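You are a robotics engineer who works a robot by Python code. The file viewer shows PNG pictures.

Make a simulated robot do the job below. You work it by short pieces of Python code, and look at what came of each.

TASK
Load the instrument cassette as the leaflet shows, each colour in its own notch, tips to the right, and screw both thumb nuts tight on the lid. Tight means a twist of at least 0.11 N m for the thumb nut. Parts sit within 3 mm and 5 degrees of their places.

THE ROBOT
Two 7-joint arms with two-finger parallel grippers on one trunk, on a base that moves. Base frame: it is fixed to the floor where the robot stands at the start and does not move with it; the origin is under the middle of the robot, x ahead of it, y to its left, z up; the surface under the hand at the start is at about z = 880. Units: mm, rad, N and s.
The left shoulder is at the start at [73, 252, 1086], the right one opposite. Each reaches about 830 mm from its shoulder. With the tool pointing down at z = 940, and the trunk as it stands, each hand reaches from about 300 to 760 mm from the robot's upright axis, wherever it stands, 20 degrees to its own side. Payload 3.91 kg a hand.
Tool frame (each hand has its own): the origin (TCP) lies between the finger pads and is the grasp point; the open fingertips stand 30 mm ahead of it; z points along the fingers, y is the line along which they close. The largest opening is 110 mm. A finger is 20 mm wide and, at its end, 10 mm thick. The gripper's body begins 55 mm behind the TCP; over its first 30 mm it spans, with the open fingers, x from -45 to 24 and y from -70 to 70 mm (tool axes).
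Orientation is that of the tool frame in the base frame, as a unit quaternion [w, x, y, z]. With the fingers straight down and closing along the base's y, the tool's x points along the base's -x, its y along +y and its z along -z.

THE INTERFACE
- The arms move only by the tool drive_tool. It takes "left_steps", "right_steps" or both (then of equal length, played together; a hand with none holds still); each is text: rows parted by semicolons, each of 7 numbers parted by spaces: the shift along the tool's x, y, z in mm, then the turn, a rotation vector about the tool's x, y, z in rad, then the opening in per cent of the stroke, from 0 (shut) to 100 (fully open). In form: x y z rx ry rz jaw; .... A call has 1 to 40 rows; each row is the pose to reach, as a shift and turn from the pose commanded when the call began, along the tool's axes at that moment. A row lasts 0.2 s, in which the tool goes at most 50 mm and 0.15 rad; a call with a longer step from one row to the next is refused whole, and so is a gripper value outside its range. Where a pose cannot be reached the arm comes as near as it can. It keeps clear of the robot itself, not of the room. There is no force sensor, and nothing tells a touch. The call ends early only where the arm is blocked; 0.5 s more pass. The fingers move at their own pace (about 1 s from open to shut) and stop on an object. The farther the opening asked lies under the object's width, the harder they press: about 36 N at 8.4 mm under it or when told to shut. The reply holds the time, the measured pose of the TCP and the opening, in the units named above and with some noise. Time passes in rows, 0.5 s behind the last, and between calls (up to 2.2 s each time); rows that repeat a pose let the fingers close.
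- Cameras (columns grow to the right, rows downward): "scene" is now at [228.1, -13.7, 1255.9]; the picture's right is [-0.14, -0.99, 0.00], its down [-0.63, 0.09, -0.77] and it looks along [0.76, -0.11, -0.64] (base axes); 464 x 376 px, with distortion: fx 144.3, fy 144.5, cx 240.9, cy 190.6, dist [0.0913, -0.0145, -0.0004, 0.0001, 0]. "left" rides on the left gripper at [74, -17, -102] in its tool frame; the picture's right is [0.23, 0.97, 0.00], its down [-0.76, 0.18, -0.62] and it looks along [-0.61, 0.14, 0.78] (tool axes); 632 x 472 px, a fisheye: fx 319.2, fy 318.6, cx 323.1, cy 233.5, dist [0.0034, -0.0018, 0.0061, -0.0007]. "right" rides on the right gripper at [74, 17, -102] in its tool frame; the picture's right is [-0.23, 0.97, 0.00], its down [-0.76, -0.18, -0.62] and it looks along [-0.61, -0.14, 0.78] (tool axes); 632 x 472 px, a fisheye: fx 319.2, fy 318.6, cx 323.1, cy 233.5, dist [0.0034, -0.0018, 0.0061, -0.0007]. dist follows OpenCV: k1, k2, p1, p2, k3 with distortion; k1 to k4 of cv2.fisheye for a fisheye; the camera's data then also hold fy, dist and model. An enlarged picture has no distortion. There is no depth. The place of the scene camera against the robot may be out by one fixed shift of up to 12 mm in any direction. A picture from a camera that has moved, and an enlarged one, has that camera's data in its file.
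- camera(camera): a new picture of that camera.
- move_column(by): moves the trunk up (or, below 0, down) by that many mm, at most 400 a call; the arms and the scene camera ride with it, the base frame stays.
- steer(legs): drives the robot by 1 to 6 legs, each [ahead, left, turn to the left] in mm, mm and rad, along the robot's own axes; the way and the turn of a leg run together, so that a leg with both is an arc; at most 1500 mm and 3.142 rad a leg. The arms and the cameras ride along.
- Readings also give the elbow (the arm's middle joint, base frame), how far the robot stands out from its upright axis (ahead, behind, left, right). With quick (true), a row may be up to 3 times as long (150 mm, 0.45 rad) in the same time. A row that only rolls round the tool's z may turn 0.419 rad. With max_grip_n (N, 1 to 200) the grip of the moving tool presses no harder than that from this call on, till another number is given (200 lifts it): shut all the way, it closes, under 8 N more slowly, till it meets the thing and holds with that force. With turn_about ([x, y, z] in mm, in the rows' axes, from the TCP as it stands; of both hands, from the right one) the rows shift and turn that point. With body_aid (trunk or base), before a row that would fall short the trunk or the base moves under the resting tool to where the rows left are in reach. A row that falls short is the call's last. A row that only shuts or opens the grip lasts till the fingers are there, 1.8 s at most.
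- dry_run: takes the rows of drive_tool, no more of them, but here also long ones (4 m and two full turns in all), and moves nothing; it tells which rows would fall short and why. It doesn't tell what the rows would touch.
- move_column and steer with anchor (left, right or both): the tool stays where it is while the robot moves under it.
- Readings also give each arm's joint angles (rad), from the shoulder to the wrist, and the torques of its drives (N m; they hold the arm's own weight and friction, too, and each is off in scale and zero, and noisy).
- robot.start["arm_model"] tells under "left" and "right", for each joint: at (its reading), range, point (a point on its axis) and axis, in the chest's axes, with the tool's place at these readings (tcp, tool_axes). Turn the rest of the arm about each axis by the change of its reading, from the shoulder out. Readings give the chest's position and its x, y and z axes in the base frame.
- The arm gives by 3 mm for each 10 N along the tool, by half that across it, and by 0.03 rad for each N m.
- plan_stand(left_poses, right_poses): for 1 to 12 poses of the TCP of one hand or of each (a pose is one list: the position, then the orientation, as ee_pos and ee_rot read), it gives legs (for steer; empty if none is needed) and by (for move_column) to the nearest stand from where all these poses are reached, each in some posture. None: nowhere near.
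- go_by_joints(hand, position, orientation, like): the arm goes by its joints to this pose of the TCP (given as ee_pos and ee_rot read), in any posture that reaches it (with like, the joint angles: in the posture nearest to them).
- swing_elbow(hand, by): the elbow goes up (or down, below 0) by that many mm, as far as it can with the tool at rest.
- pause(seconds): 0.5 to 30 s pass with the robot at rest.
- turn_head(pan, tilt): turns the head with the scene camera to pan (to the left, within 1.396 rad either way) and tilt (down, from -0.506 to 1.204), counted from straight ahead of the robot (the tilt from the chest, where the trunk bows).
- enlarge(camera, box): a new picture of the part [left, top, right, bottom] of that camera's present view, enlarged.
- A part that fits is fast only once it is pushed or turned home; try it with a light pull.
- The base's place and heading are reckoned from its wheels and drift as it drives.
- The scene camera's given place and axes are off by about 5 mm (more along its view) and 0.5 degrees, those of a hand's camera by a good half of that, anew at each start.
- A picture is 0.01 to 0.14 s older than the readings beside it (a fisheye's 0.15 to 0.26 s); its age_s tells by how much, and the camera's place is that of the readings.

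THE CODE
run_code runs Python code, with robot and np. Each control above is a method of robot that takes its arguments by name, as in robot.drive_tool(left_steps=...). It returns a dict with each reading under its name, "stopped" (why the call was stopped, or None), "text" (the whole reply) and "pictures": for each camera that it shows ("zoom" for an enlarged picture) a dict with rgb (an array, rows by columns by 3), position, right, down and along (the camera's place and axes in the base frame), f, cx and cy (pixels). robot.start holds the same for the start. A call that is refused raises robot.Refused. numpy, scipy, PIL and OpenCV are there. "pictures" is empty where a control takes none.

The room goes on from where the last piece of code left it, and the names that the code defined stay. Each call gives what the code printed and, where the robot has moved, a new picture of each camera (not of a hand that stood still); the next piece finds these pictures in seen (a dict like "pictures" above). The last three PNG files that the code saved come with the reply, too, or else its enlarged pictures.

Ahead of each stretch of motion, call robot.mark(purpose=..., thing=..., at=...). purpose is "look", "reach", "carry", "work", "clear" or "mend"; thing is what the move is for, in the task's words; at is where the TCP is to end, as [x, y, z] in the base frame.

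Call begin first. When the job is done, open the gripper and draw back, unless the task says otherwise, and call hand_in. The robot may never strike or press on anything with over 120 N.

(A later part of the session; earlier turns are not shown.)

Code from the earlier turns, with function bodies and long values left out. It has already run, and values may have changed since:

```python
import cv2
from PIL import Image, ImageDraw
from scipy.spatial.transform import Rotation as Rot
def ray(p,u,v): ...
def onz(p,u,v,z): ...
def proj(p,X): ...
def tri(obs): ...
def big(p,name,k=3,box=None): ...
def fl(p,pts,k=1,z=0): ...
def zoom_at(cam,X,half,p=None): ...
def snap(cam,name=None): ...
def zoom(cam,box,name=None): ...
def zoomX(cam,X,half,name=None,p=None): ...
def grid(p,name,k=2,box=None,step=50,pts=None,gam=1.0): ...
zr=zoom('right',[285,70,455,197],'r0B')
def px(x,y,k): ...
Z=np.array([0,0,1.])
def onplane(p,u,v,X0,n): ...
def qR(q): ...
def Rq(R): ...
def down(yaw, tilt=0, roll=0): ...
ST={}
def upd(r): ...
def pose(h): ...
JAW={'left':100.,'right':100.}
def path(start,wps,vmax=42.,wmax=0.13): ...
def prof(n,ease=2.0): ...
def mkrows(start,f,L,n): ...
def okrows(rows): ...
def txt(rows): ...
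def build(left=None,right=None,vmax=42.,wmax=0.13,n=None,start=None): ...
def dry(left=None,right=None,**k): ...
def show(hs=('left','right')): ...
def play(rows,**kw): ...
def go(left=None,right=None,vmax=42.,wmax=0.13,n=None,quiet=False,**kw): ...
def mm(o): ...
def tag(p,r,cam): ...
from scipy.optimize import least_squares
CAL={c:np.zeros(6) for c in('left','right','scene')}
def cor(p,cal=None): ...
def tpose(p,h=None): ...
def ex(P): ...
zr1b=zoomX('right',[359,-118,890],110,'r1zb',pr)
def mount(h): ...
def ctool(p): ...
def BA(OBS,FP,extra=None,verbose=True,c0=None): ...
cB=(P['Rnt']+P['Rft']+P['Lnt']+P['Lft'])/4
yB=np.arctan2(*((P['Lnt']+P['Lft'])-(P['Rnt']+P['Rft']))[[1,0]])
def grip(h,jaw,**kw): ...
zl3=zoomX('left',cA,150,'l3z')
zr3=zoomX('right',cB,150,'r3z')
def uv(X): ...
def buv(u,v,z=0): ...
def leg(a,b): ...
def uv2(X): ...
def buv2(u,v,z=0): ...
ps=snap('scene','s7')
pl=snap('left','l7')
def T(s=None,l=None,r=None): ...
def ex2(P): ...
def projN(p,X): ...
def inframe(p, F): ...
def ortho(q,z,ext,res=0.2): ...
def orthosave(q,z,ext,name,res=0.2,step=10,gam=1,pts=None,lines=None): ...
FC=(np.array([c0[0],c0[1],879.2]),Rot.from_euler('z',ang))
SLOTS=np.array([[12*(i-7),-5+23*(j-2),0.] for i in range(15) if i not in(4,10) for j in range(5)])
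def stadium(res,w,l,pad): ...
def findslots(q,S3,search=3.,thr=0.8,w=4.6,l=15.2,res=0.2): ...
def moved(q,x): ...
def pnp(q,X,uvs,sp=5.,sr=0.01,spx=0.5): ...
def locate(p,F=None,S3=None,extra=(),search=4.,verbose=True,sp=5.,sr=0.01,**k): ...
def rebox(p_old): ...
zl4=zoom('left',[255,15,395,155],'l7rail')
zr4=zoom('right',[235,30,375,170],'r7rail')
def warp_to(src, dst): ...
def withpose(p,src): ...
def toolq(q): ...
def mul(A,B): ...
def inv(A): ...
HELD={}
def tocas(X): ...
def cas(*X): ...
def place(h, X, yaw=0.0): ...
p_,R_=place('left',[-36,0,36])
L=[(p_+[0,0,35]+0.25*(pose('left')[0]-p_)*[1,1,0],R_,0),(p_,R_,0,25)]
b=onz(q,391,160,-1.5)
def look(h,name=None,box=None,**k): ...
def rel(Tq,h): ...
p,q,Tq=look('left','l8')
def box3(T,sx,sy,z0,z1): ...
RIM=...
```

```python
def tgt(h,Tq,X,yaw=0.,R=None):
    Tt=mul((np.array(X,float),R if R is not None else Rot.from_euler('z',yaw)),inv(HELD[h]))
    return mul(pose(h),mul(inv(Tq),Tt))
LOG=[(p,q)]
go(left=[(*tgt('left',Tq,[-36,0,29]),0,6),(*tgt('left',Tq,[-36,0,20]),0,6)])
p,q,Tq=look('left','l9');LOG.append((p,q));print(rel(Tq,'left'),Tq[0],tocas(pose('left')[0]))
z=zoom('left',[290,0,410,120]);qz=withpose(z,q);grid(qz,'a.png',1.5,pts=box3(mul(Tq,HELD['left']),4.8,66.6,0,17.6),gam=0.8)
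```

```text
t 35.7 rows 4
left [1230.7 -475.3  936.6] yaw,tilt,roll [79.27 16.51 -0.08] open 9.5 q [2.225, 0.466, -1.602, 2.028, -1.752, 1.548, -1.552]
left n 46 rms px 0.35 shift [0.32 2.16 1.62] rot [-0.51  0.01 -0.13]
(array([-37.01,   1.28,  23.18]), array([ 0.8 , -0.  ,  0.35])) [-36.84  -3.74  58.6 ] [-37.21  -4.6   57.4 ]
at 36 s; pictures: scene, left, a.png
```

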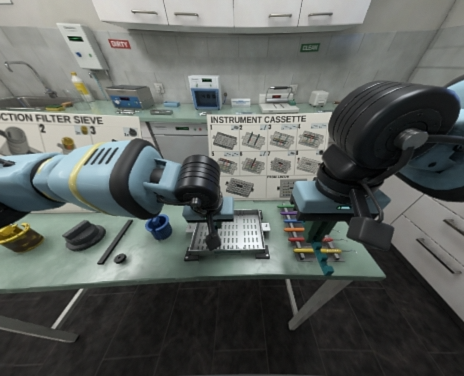

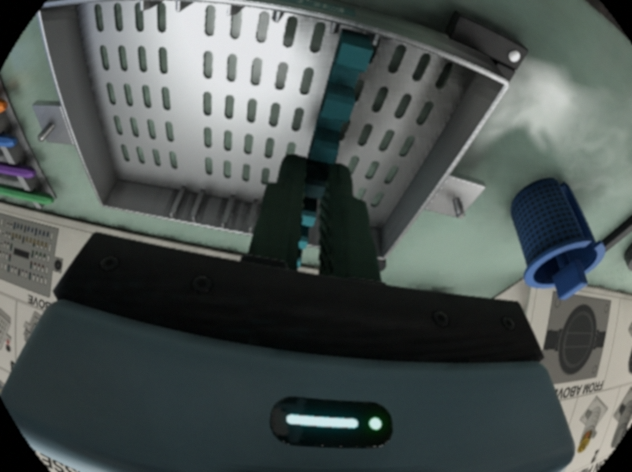

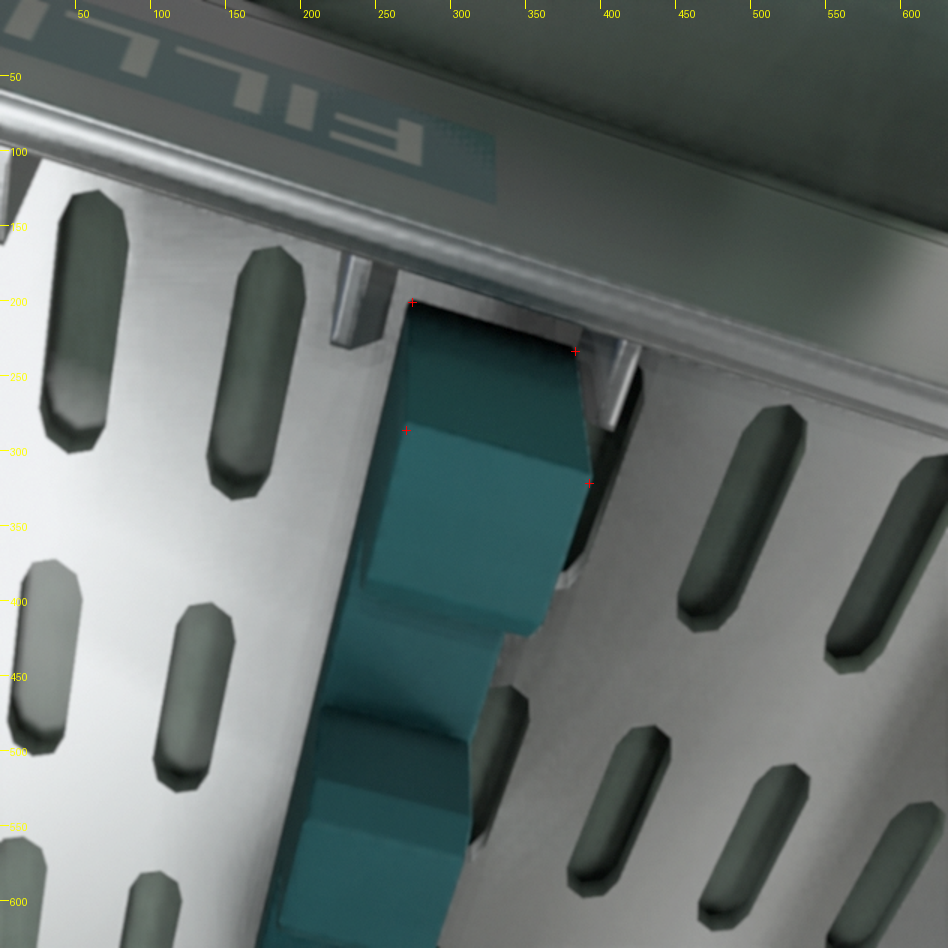

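```python
def nudge(h,steps,about=None,quiet=False,**kw):
    # steps: (dx,dy,dz[,rx,ry,rz deg[,jaw]]) in the cassette's axes, from the commanded pose
    R=pose(h)[1];M=R.inv()*FC[1];rows=[]
    for s in steps:
        s=list(s);d=M.apply(s[:3]);rv=M.apply(np.radians(s[3:6])) if len(s)>3 else np.zeros(3)
        if about is not None: d=d+about-Rot.from_rotvec(rv).apply(about)
        rows.append(np.r_[d,rv,s[6] if len(s)>6 else JAW[h]])
    r=play({h:np.array(rows)},**kw)
    if not quiet:print('t',ST['time']);show([h])
    return r
robot.mark(purpose='carry',thing='left notched rail',at=list(place('left',[-36,0,0])[0]))
nudge('left',[(0.4,-0.6,1.5),(0.8,-1.4,1.5),(0.8,-1.4,-1),(0.8,-1.4,-4)])
p,q,Tq=look('left','l10');LOG.append((p,q));print(rel(Tq,'left'),Tq[0],tocas(pose('left')[0]))
z=zoom('left',[290,0,410,120]);qz=withpose(z,q);grid(qz,'a.png',1.5,pts=box3(mul(Tq,HELD['left']),4.8,66.6,0,17.6),gam=0.8)
```

```text
t 36.8
left [1231.8 -474.4  932.9] yaw,tilt,roll [79.27 16.67 -0.07] open 9.5 q [2.218, 0.466, -1.607, 2.032, -1.765, 1.543, -1.546]
left n 45 rms px 0.27 shift [0.26 1.82 1.79] rot [-0.41 -0.02 -0.2 ]
(array([-36.83,   1.32,  18.66]), array([ 0.98, -0.05,  0.37])) [-36.68  -3.82  54.06] [-36.31  -3.51  53.7 ]
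at 37 s; pictures: scene, left, a.png
```

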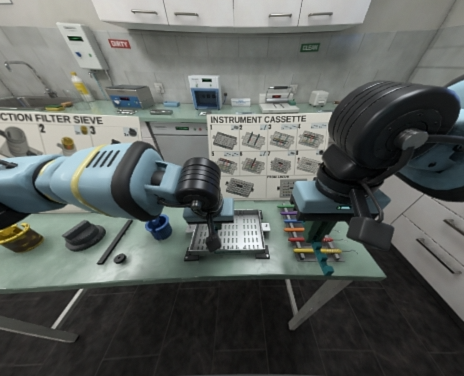

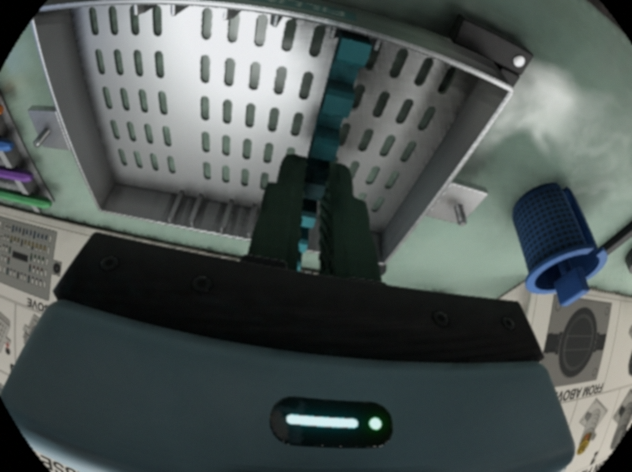

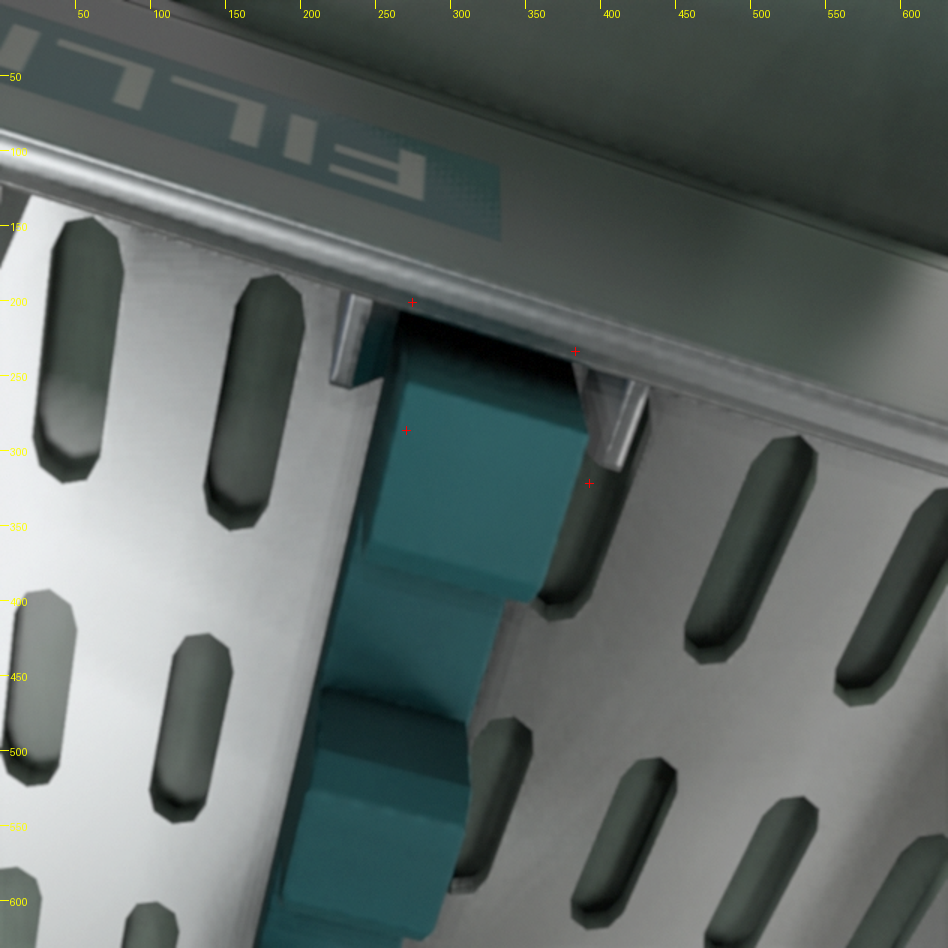

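```python
zf=zoomX('right',cas(-36,62,25),40,'r10');grid(zf,'a.png',1.8,gam=0.7)
zg=zoomX('right',cas(-36,0,25),110,'r10b');grid(zg,'b.png',1.8,gam=0.7)
zh=zoom('left',[240,140,380,280]);grid(zh,'c.png',1.5,gam=0.55)
print(ST['left_joint torques'])
```

```text
[10.59, -0.36, 4.99, -0.68, 0.62, -0.27, -0.07]
at 37 s; pictures: a.png, b.png, c.png
```

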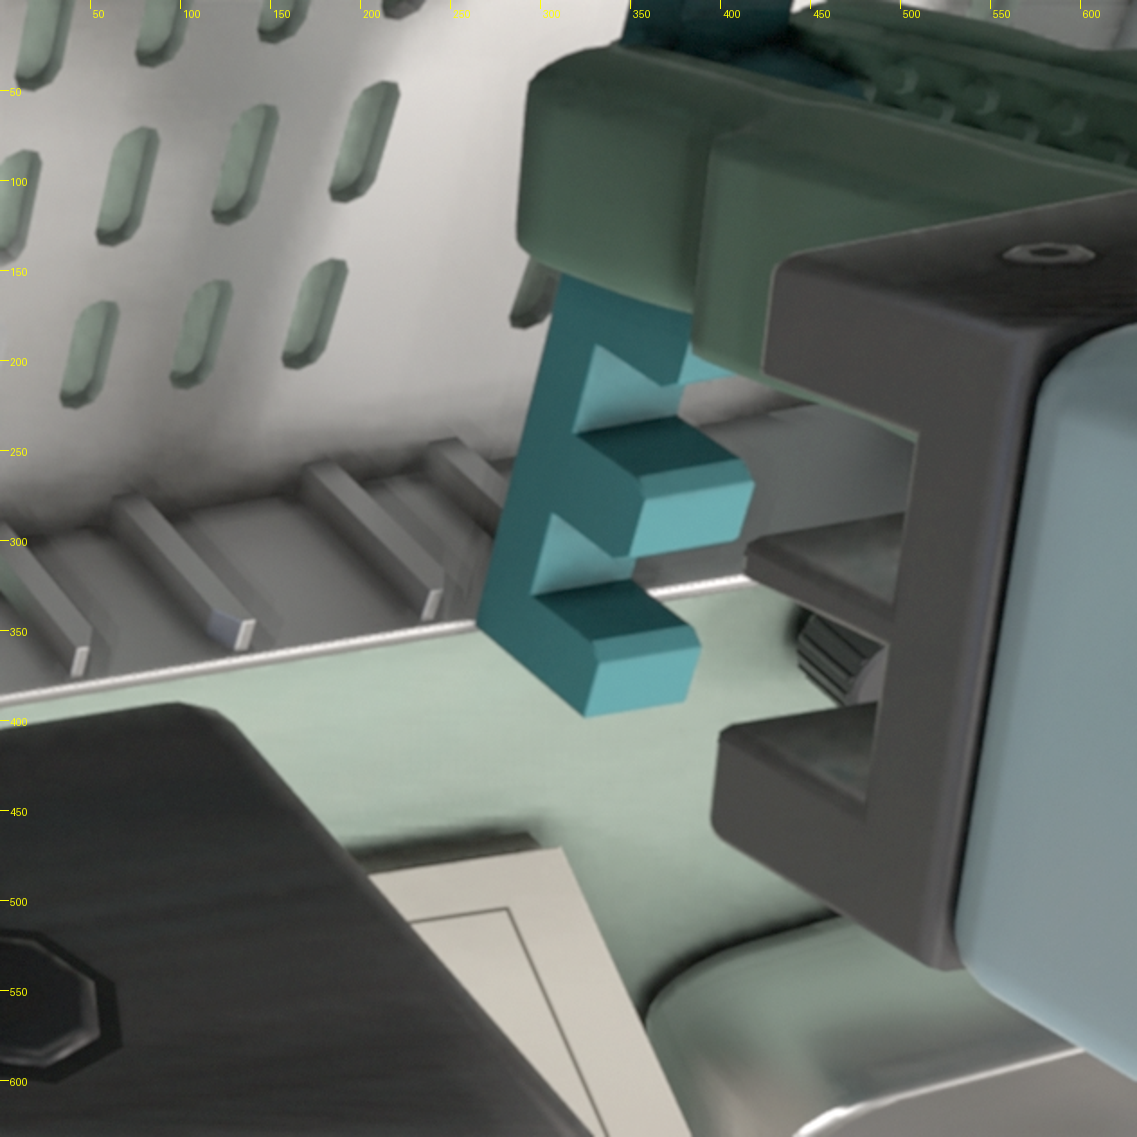

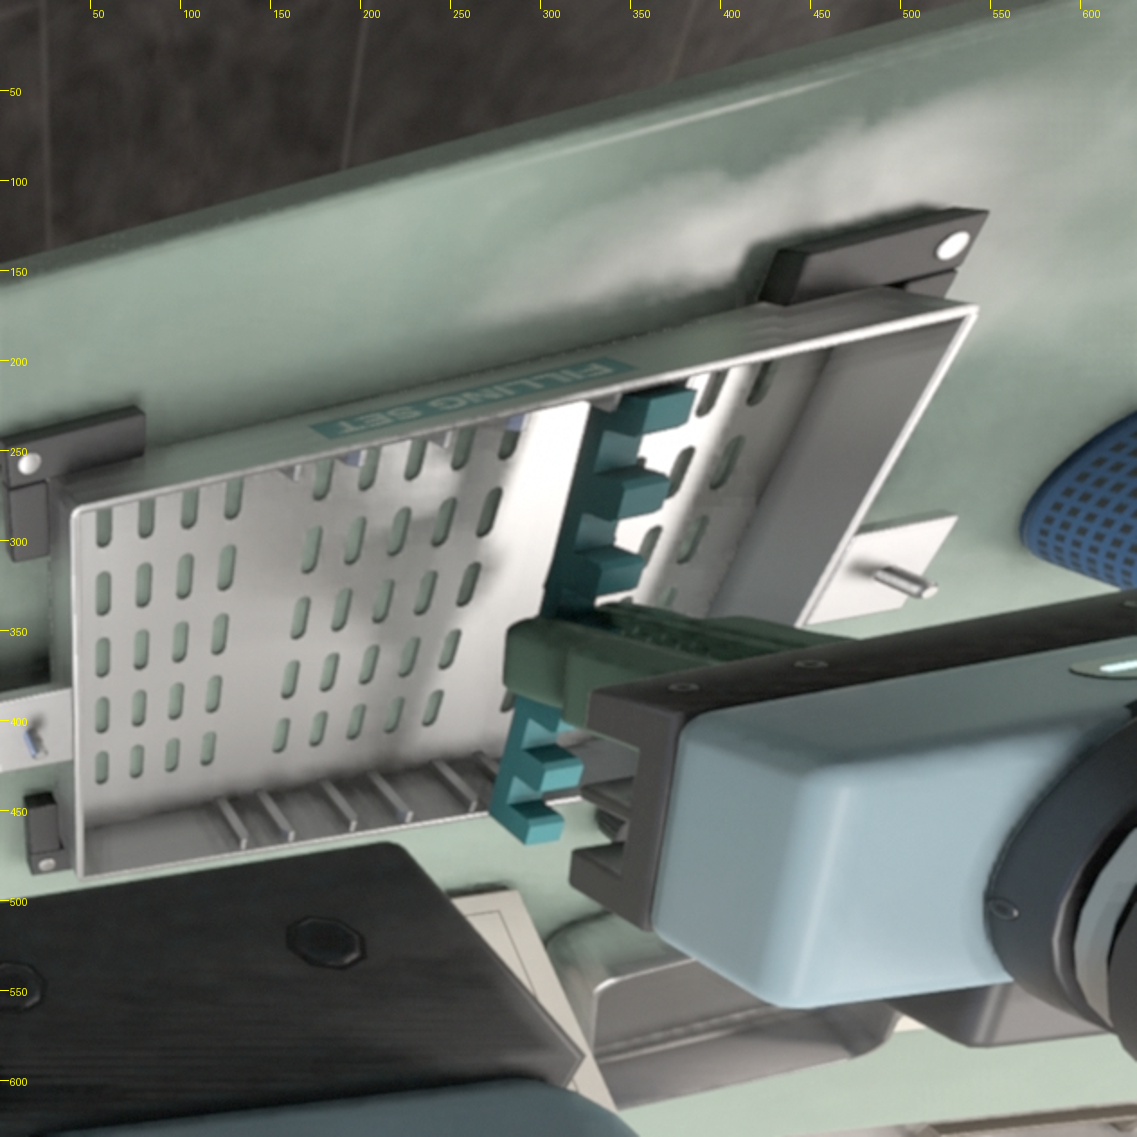

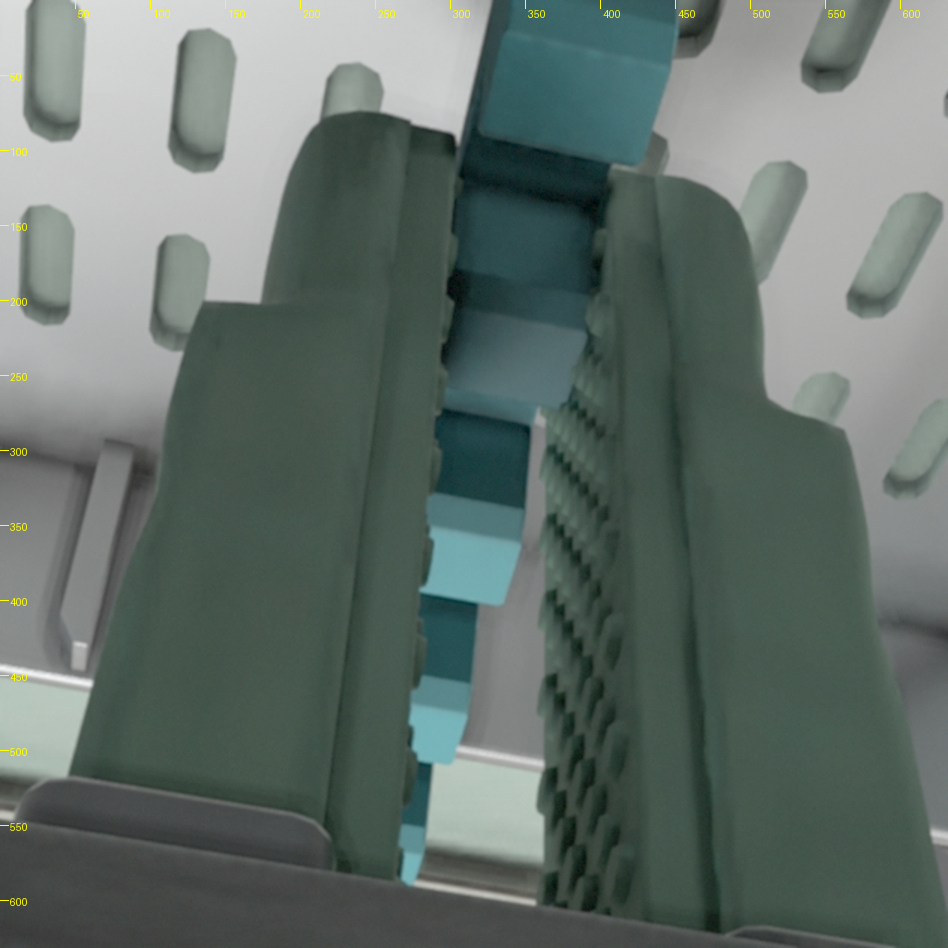

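```python
qg=locate(zg);qf=withpose(zf,qg)
def fitpart(T0,obs,prior=None):
    def f(x):
        T=(T0[0]+x[:3],Rot.from_rotvec(x[3:])*T0[1]);r=[]
        for q_,X,uv_ in obs: r+=list(projN(q_,T[0]+T[1].apply(X))[0]-uv_)
        return np.r_[r,x[:3]/10,x[3:]/0.3,prior(T) if prior else []]
    s=least_squares(f,np.zeros(6));x=s.x;print('fit res',s.fun[:2*len(obs)]);return (T0[0]+x[:3],Rot.from_rotvec(x[3:])*T0[1])
hl=66.6
ob=[(qf,[4.8,hl,0],px(476,625,1.8)),(qf,[4.8,hl,17.6],px(585,717,1.8)),(qf,[-4.8,hl,17.6],px(686,702,1.8)),
    (qz,[4.8,-hl,17.6],px(402,381,1.5)),(qz,[-4.8,-hl,17.6],px(588,434,1.5)),(qg,[-4.8,-hl,17.6],px(697,388,1.8))]
Tr=fitpart(mul(Tq,HELD['left']),ob);print(Tr[0],Tr[1].as_euler('xyz',degrees=True))
print(np.array(box3(Tr,4.8,hl,0,17.6)))
print(mul(inv(Tq),Tr)[0],HELD['left'][0],np.degrees((mul(inv(Tq),Tr)[1]*HELD['left'][1].inv()).as_rotvec()))
print('rim inner/outer back',onz(qf,*px(300,640,1.8),24.7),onz(qf,*px(300,653,1.8),24.7),'front',onz(qz,*px(200,205,1.5),24.7),onz(qz,*px(200,160,1.5),24.7))
orthosave(qf,24.7,(-60,20,50,80),'a.png',res=0.07,step=5);orthosave(qz,24.7,(-60,-10,-80,-50),'b.png',res=0.05,step=2)
```

```text
right n 32 rms px 0.19 shift [ 0.82 -0.27 -0.24] rot [ 0.18  0.26 -0.15]
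fit res [ 0.27 -0.04  0.18  0.26 -0.36 -0.26  2.24  0.14 -2.5  -0.53  1.55  1.44]
[-36.84   1.87  19.42] [5.36 0.22 0.58]
[[-40.99 -64.49  13.21]
 [-40.9  -66.13  30.74]
 [-42.29  68.12  25.67]
 [-42.2   66.48  43.19]
 [-31.39 -64.39  13.18]
 [-31.3  -66.03  30.7 ]
 [-32.69  68.22  25.63]
 [-32.61  66.58  43.15]]
[ 4.28  0.17 34.84] [ 5.02  0.16 35.42] [-0.32 -4.39 -0.12]
rim inner/outer back [-14.63  67.02  24.7 ] [-15.08  69.12  24.7 ] front [-19.53 -68.78  24.7 ] [-19.19 -70.56  24.7 ]
at 37 s; pictures: a.png, b.png
```

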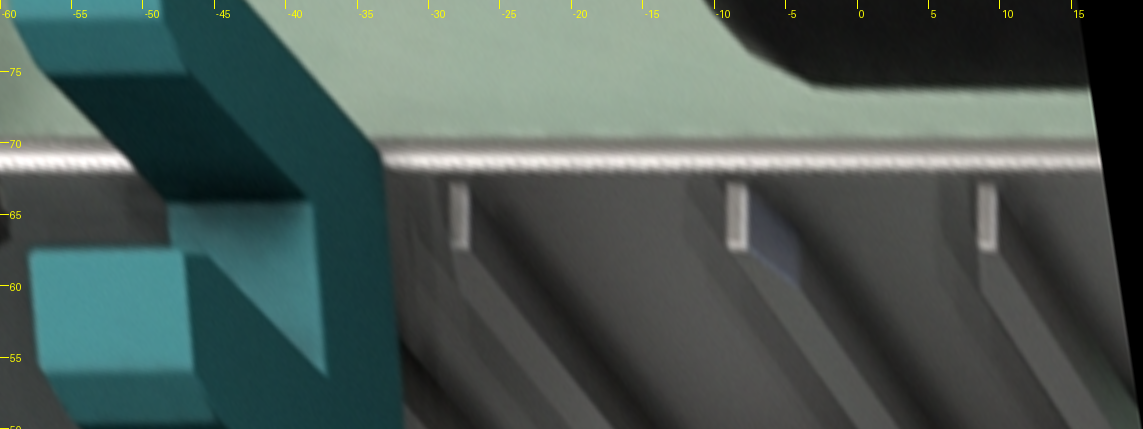

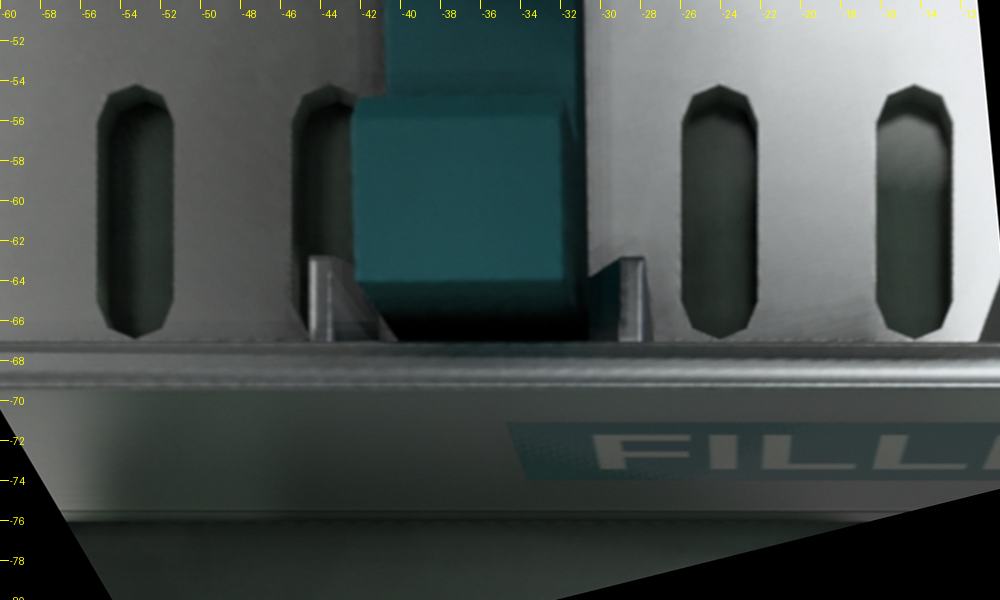

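```python
HELD['left']=mul(inv(Tq),Tr)
robot.mark(purpose='mend',thing='left notched rail, caught on the rim',at=list(place('left',[-36,0,24])[0]))
nudge('left',[(0,0,3.5,-0.7,0,0),(-0.3,0,7,-2.2,0,0)],about=HELD['left'][0])
def railcheck(h):
    p,q,Tq=look(h);LOG.append((p,q));Tr=mul(Tq,HELD[h]);print(rel(Tq,h));print(np.array(box3(Tr,0,hl,0,17.6))[:4])
    return p,q,Tq,Tr
p,q,Tq,Tr=railcheck('left')
z=zoom('left',[290,0,410,120]);qz=withpose(z,q);grid(qz,'a.png',1.3,pts=box3(Tr,4.8,66.6,0,17.6),gam=0.8)
zf=zoomX('right',cas(-36,62,25),40);qf=withpose(zf,qg);grid(qf,'b.png',1.3,gam=0.7,pts=box3(Tr,4.8,66.6,0,17.6));print(ST['left_joint torques'])
```

```text
t 37.5
left [1230.2 -476.7  937. ] yaw,tilt,roll [78.9  13.72 -0.14] open 9.4 q [2.22, 0.464, -1.588, 1.997, -1.703, 1.553, -1.59]
left n 46 rms px 0.24 shift [ 0.62  1.3  -4.34] rot [0.38 0.01 0.21]
(array([-36.98,   0.63,  19.73]), array([3.22, 0.32, 0.56]))
[[-36.35 -65.87  15.99]
 [-36.24 -66.85  33.57]
 [-37.62  67.12  23.47]
 [-37.51  66.13  41.04]]
[12.97, 0.92, 6.68, -1.71, -0.15, 0.12, -0.11]
at 38 s; pictures: scene, left, a.png, b.png
```

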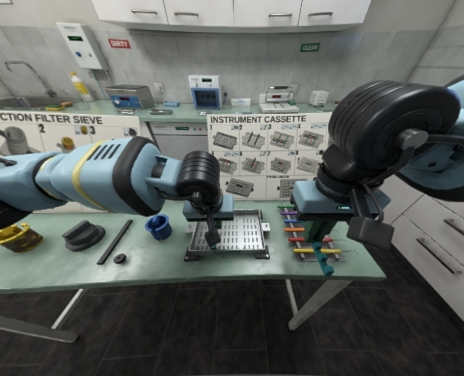

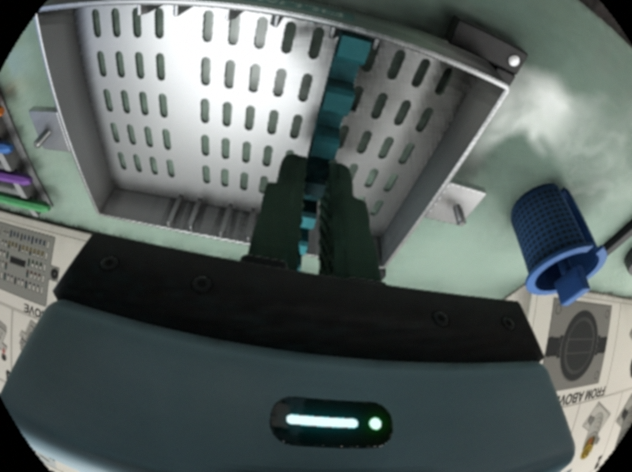

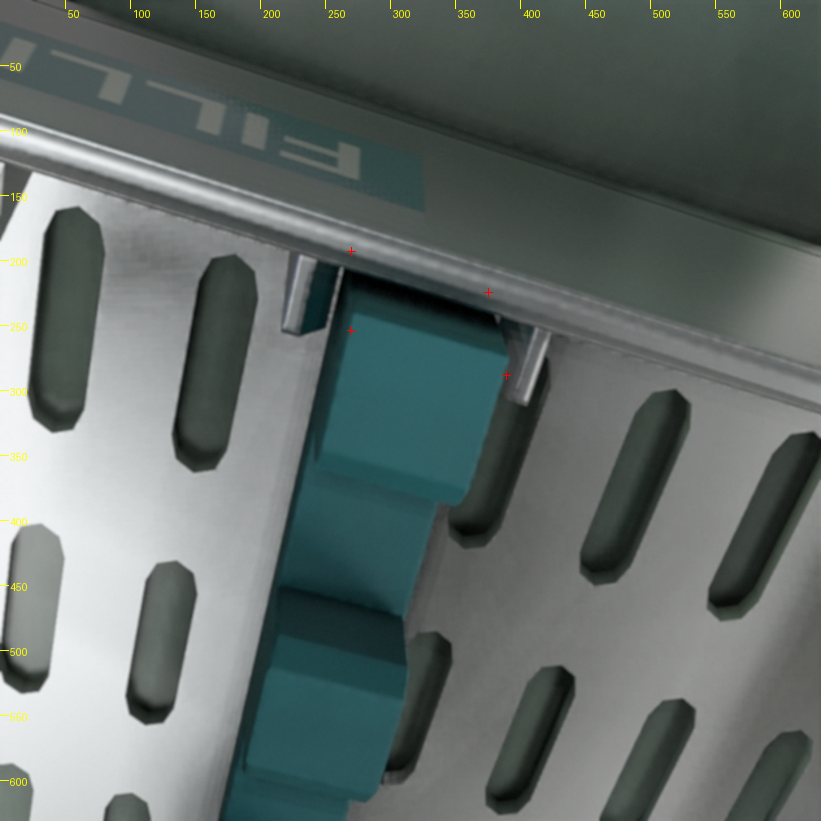

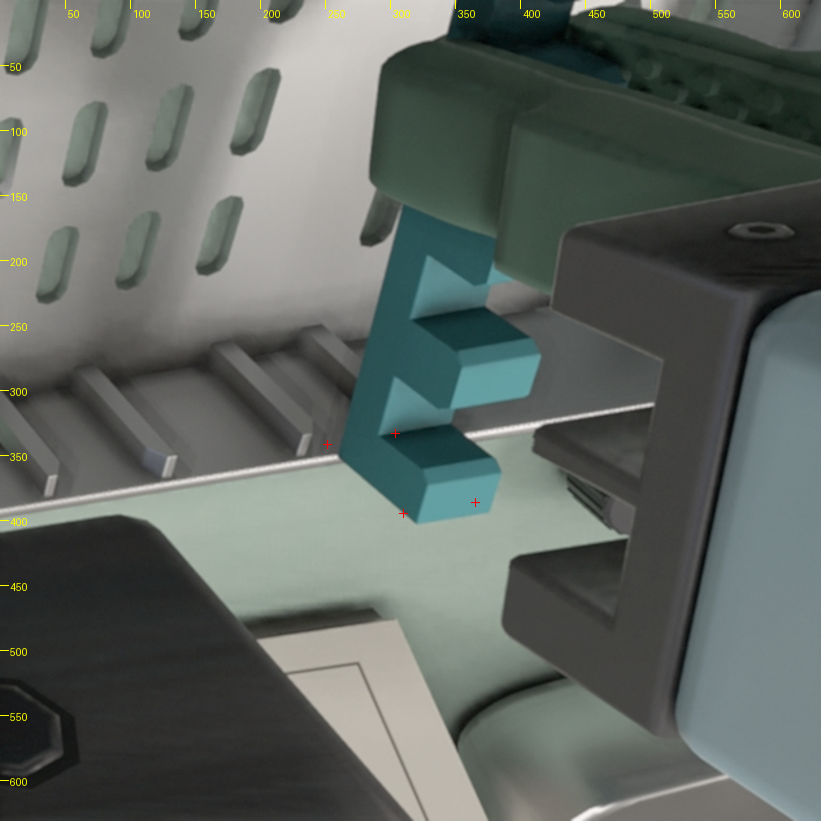

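```python
r=robot.pause(seconds=0.5);upd(r);show(['left'])
p,q,Tq,Tr=railcheck('left')
z=zoom('left',[290,0,410,120]);qz=withpose(z,q);grid(qz,'a.png',1.3,pts=box3(Tr,4.8,66.6,0,17.6),gam=0.8)
zg=zoomX('right',cas(-36,0,25),110);qg=locate(zg)
zf=zoomX('right',cas(-36,62,25),40);qf=withpose(zf,qg);grid(qf,'b.png',1.3,gam=0.7,pts=box3(Tr,4.8,66.6,0,17.6));print(ST['left_joint torques'])
```

```text
left [1230.1 -476.4  937.4] yaw,tilt,roll [78.8  13.8  -0.04] open 9.4 q [2.22, 0.464, -1.588, 1.997, -1.703, 1.553, -1.59]
left n 47 rms px 0.27 shift [ 0.01  2.61 -1.26] rot [-0.46 -0.06 -0.2 ]
(array([-36.77,   0.57,  21.79]), array([2.45, 0.23, 0.18]))
[[-36.57 -65.97  18.94]
 [-36.5  -66.73  36.53]
 [-36.96  67.1   24.64]
 [-36.89  66.35  42.23]]
right n 31 rms px 0.14 shift [ 0.68  0.56 -1.01] rot [ 0.11  0.48 -0.13]
[12.92, 0.84, 6.29, -0.95, -0.26, 0.16, -0.03]
at 38 s; pictures: scene, a.png, b.png
```

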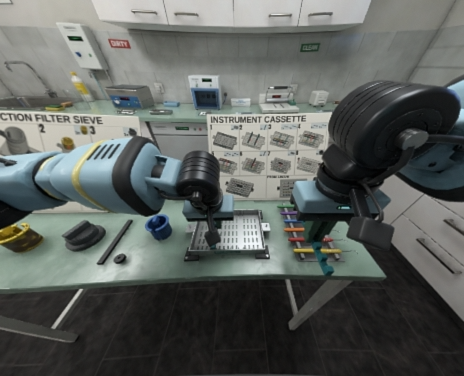

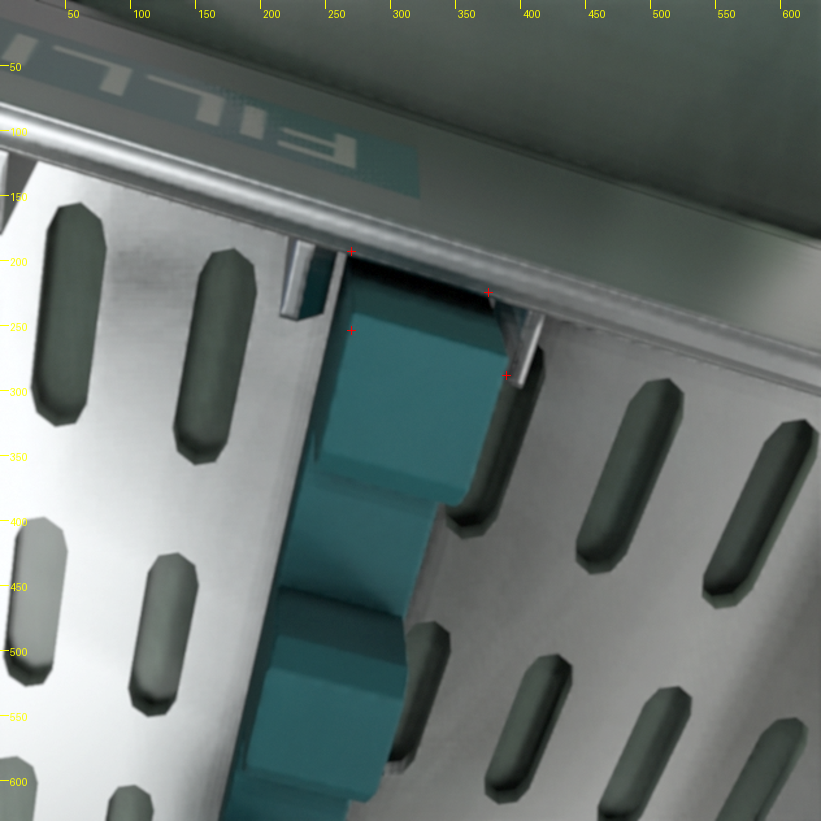

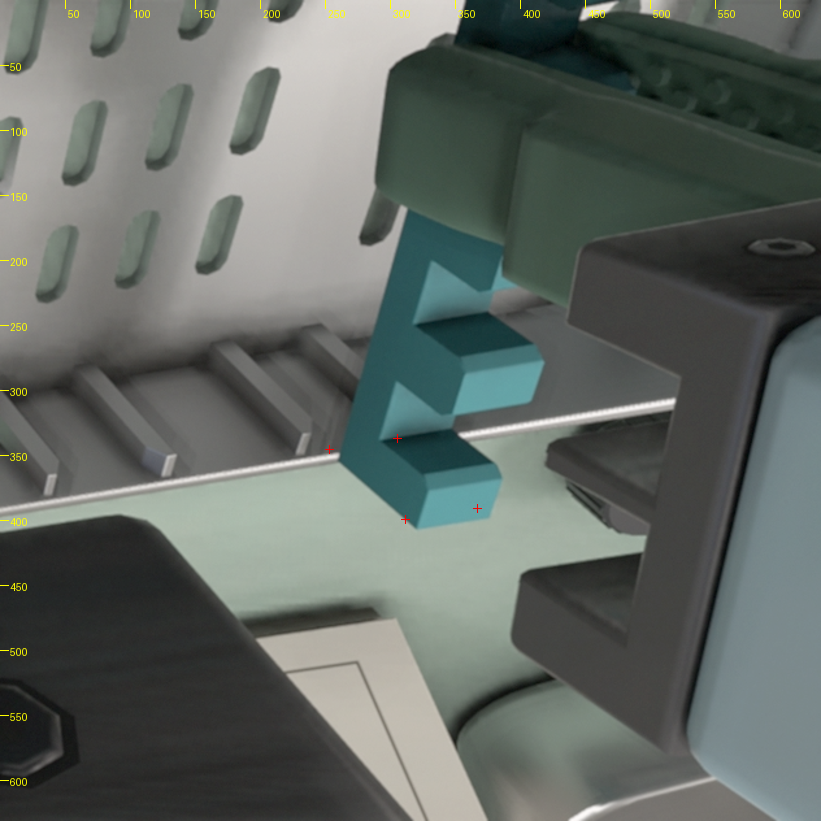

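```python
ob=[(qf,[4.8,hl,0],px(339,459,1.3)),(qf,[4.8,hl,17.6],px(416,528,1.3)),(qf,[-4.8,hl,17.6],px(490,518,1.3)),
    (qz,[4.8,-hl,17.6],px(351,311,1.3)),(qz,[-4.8,-hl,17.6],px(510,356,1.3))]
Tr=fitpart(Tr,ob);print(Tr[0],Tr[1].as_euler('xyz',degrees=True))
print(np.array(box3(Tr,0,hl,0,17.6))[:4])
print(mul(inv(Tq),Tr)[0],HELD['left'][0],np.degrees((mul(inv(Tq),Tr)[1]*HELD['left'][1].inv()).as_rotvec()))
HELD['left']=mul(inv(Tq),Tr)
for zz in(24.7,25.5,26.2):
    print(zz,'back',onz(qf,*px(200,476,1.3),zz),onz(qf,*px(200,487,1.3),zz),'front',onz(qz,*px(200,215,1.3),zz),onz(qz,*px(200,167,1.3),zz))
grid(qf,'a.png',5,box=(180,300,330,420),step=10,gam=0.7,pts=box3(Tr,4.8,66.6,0,17.6))
```

```text
fit res [-0.12 -0.49  0.73  0.51 -0.45 -0.17  0.44 -0.81 -0.54  0.83]
[-36.19  -0.43  23.95] [ 3.44  0.39 -0.05]
[[-36.28 -66.91  19.96]
 [-36.16 -67.96  37.53]
 [-36.11  66.05  27.94]
 [-35.99  65.    45.51]]
[ 4.74 -0.41 32.51] [ 4.28  0.17 34.84] [-0.1  -0.98  0.27]
24.7 back [-13.67  68.34  24.7 ] [-14.2   70.84  24.7 ] front [-21.69 -66.95  24.7 ] [-21.21 -69.29  24.7 ]
25.5 back [-13.06  67.5   25.5 ] [-13.58  69.99  25.5 ] front [-21.7  -67.15  25.5 ] [-21.23 -69.48  25.5 ]
26.2 back [-12.52  66.77  26.2 ] [-13.05  69.25  26.2 ] front [-21.72 -67.33  26.2 ] [-21.25 -69.64  26.2 ]
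at 38 s; pictures: a.png
```

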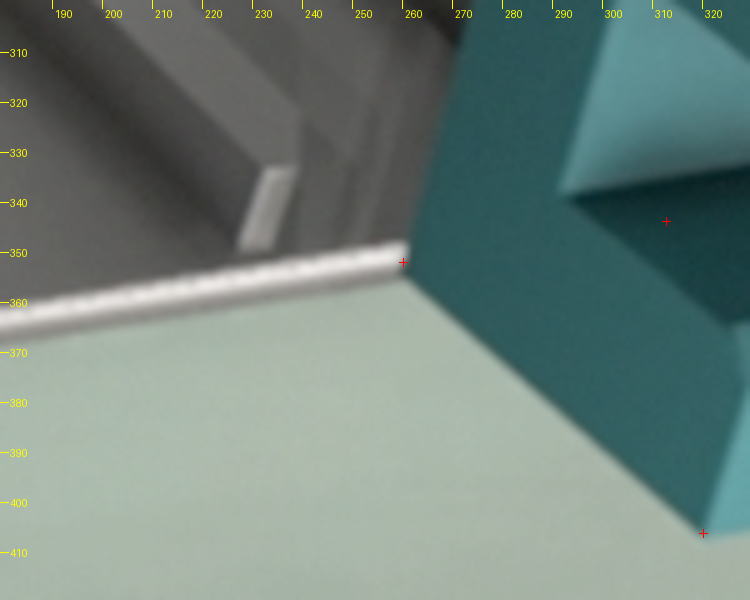

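```python
zn=zoomX('right',cas(-36,-55,25),40);qn=withpose(zn,qg);grid(qn,'a.png',1.8,gam=0.6)
q=cor(zr1b);Fb=(np.array([cB[0],cB[1],877.8]),Rot.from_euler('z',yB))
orthosave(inframe(cor(zr),Fb),17.6,(-72,72,-10,10),'b.png',res=0.1,gam=0.6)
orthosave(inframe(cor(zr3),Fb),17.6,(-72,0,-10,10),'c.png',res=0.05,gam=0.6,step=5)
```

```text
at 38 s; pictures: a.png, b.png, c.png
```

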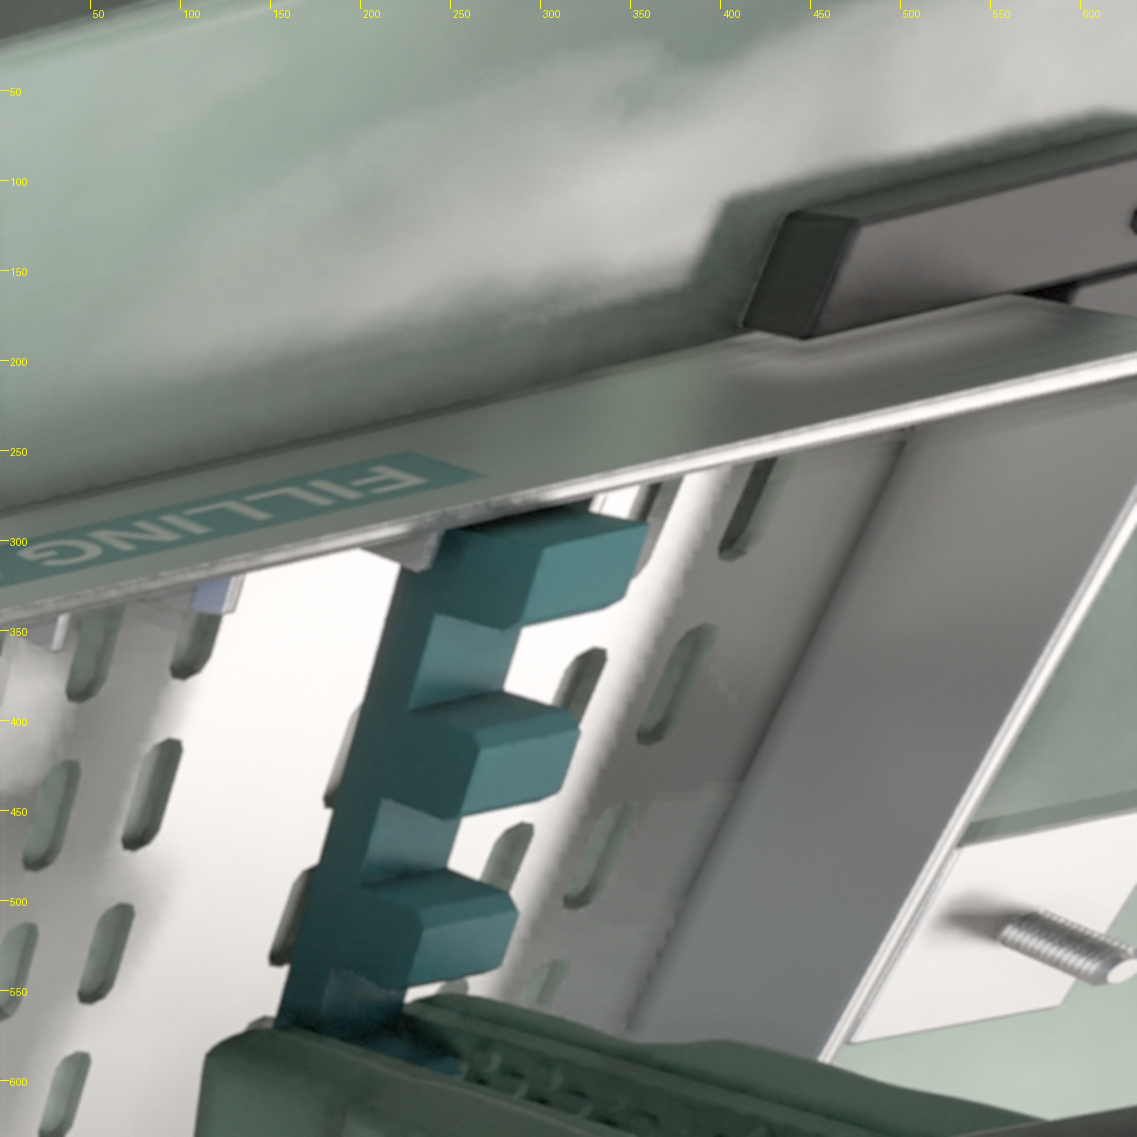

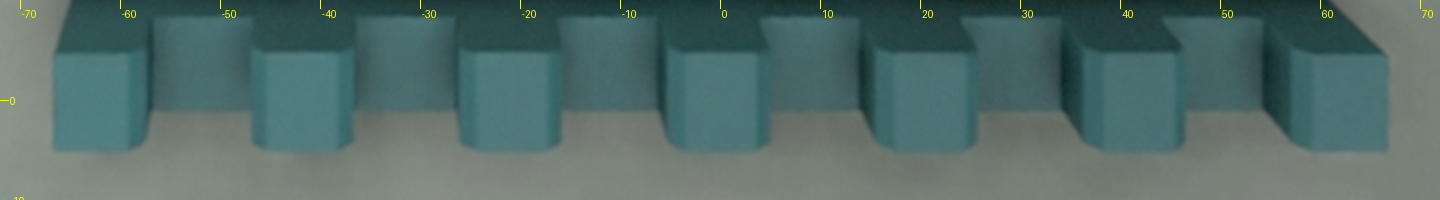

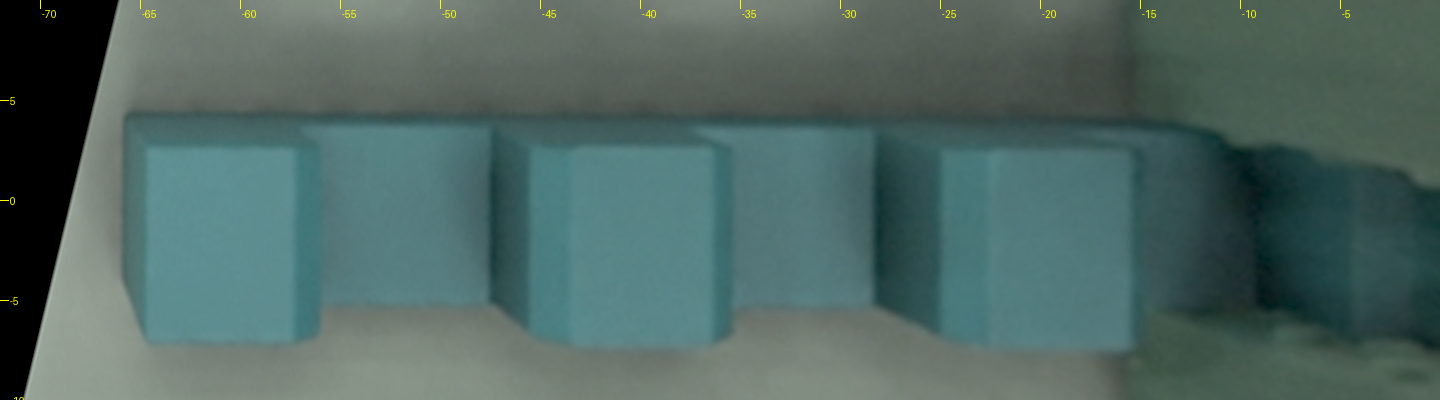

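```python
H0=HELD['left']
def f(x):
    T=(Tr[0]+x[:3],Rot.from_rotvec(x[3:6])*Tr[1]);l,w,hh=x[6:];r=[]
    ob=[(qf,[w,l,0],px(339,459,1.3)),(qf,[w,l,hh],px(416,528,1.3)),(qf,[-w,l,hh],px(490,518,1.3)),
    (qz,[w,-l,hh],px(351,311,1.3)),(qz,[-w,-l,hh],px(510,356,1.3)),(qn,[-w,-l,hh],px(648,522,1.8)),(qn,[w,-l,hh],px(539,549,1.8))]
    for q_,X,uv_ in ob: r+=list((projN(q_,T[0]+T[1].apply(X))[0]-uv_)/1.5)
    Hh=mul(inv(Tq),T);e=Hh[1].apply([1,0,0])
    return np.r_[r,(Hh[0][1]-0.16)/0.2,(Hh[0][2]-35.2)/1.,e[0]/0.003,e[2]/0.005,(hh-17.7)/0.3]
s=least_squares(f,np.r_[np.zeros(6),66.7,4.9,17.6]);x=s.x;print(s.fun,x[6:])
Tr=(Tr[0]+x[:3],Rot.from_rotvec(x[3:6])*Tr[1]);hl,hw,hh=x[6:]
print(Tr[0],Tr[1].as_euler('xyz',degrees=True));print(np.array(box3(Tr,0,hl,0,hh))[:4]);HELD['left']=mul(inv(Tq),Tr);print(HELD['left'][0])
print(tri([(qz,*px(510,356,1.3)),(qn,*px(648,522,1.8))]),tri([(qz,*px(351,311,1.3)),(qn,*px(539,549,1.8))]))
```

```text
[-0.98  0.7   0.18  0.08  0.58 -0.76  0.26 -0.13 -0.47  0.53 -0.01 -0.08  0.18 -1.13 -0.1   0.03 -0.41  0.47 -0.26] [66.52  4.99 17.62]
[-36.74   0.98  21.49] [4.85 0.04 0.07]
[[-36.66 -65.31  15.87]
 [-36.65 -66.8   33.43]
 [-36.82  67.27  27.12]
 [-36.81  65.78  44.67]]
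[ 3.94  0.14 35.23]
(array([-41.66, -66.82,  33.41]), array([0., 0.])) (array([-31.6 , -66.68,  33.58]), array([0.1, 0.1]))
at 38 s; pictures: none, as the robot has not moved
```

```python
robot.mark(purpose='mend',thing='left notched rail, caught on the rim',at=list(place('left',[-36,0,16])[0]))
nudge('left',[(0.3,-0.8,1.8,-1.4,0,0),(0.6,-1.8,3.3,-2.85,0,0),(0.6,-1.8,1.5,-3.6,0,0),(0.6,-1.6,-1.5,-4.5,0,0),(0.6,-1.3,-5,-4.85,0,0),(0.6,-1.3,-5,-4.85,0,0)],about=HELD['left'][0])
p,q,Tq,Tr=railcheck('left')
z=zoom('left',[290,0,410,120]);qz=withpose(z,q);grid(qz,'a.png',1.3,pts=box3(Tr,5,66.5,0,17.6),gam=0.8)
zg=zoomX('right',cas(-36,0,25),110);qg=locate(zg)
zf=zoomX('right',cas(-36,62,25),40);qf=withpose(zf,qg);grid(qf,'b.png',1.3,gam=0.7,pts=box3(Tr,5,66.5,0,17.6));print(ST['left_joint torques'])
```

```text
t 39.3
left [1230.5 -473.9  931.5] yaw,tilt,roll [78.84  8.64  0.03] open 9.4 q [2.199, 0.454, -1.576, 1.932, -1.628, 1.562, -1.648]
left n 48 rms px 0.25 shift [0.06 1.47 1.44] rot [ 0.04  0.02 -0.3 ]
(array([-35.81,  -0.35,  18.99]), array([0.12, 0.13, 0.01]))
[[-35.8  -66.88  18.85]
 [-35.76 -66.91  36.45]
 [-35.82  66.17  19.13]
 [-35.78  66.14  36.73]]
right n 32 rms px 0.17 shift [ 0.65  0.31 -1.01] rot [ 0.17  0.47 -0.18]
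[13.0, -0.6, 6.65, -1.25, -0.06, -0.14, -0.02]
at 39 s; pictures: scene, left, a.png, b.png
```

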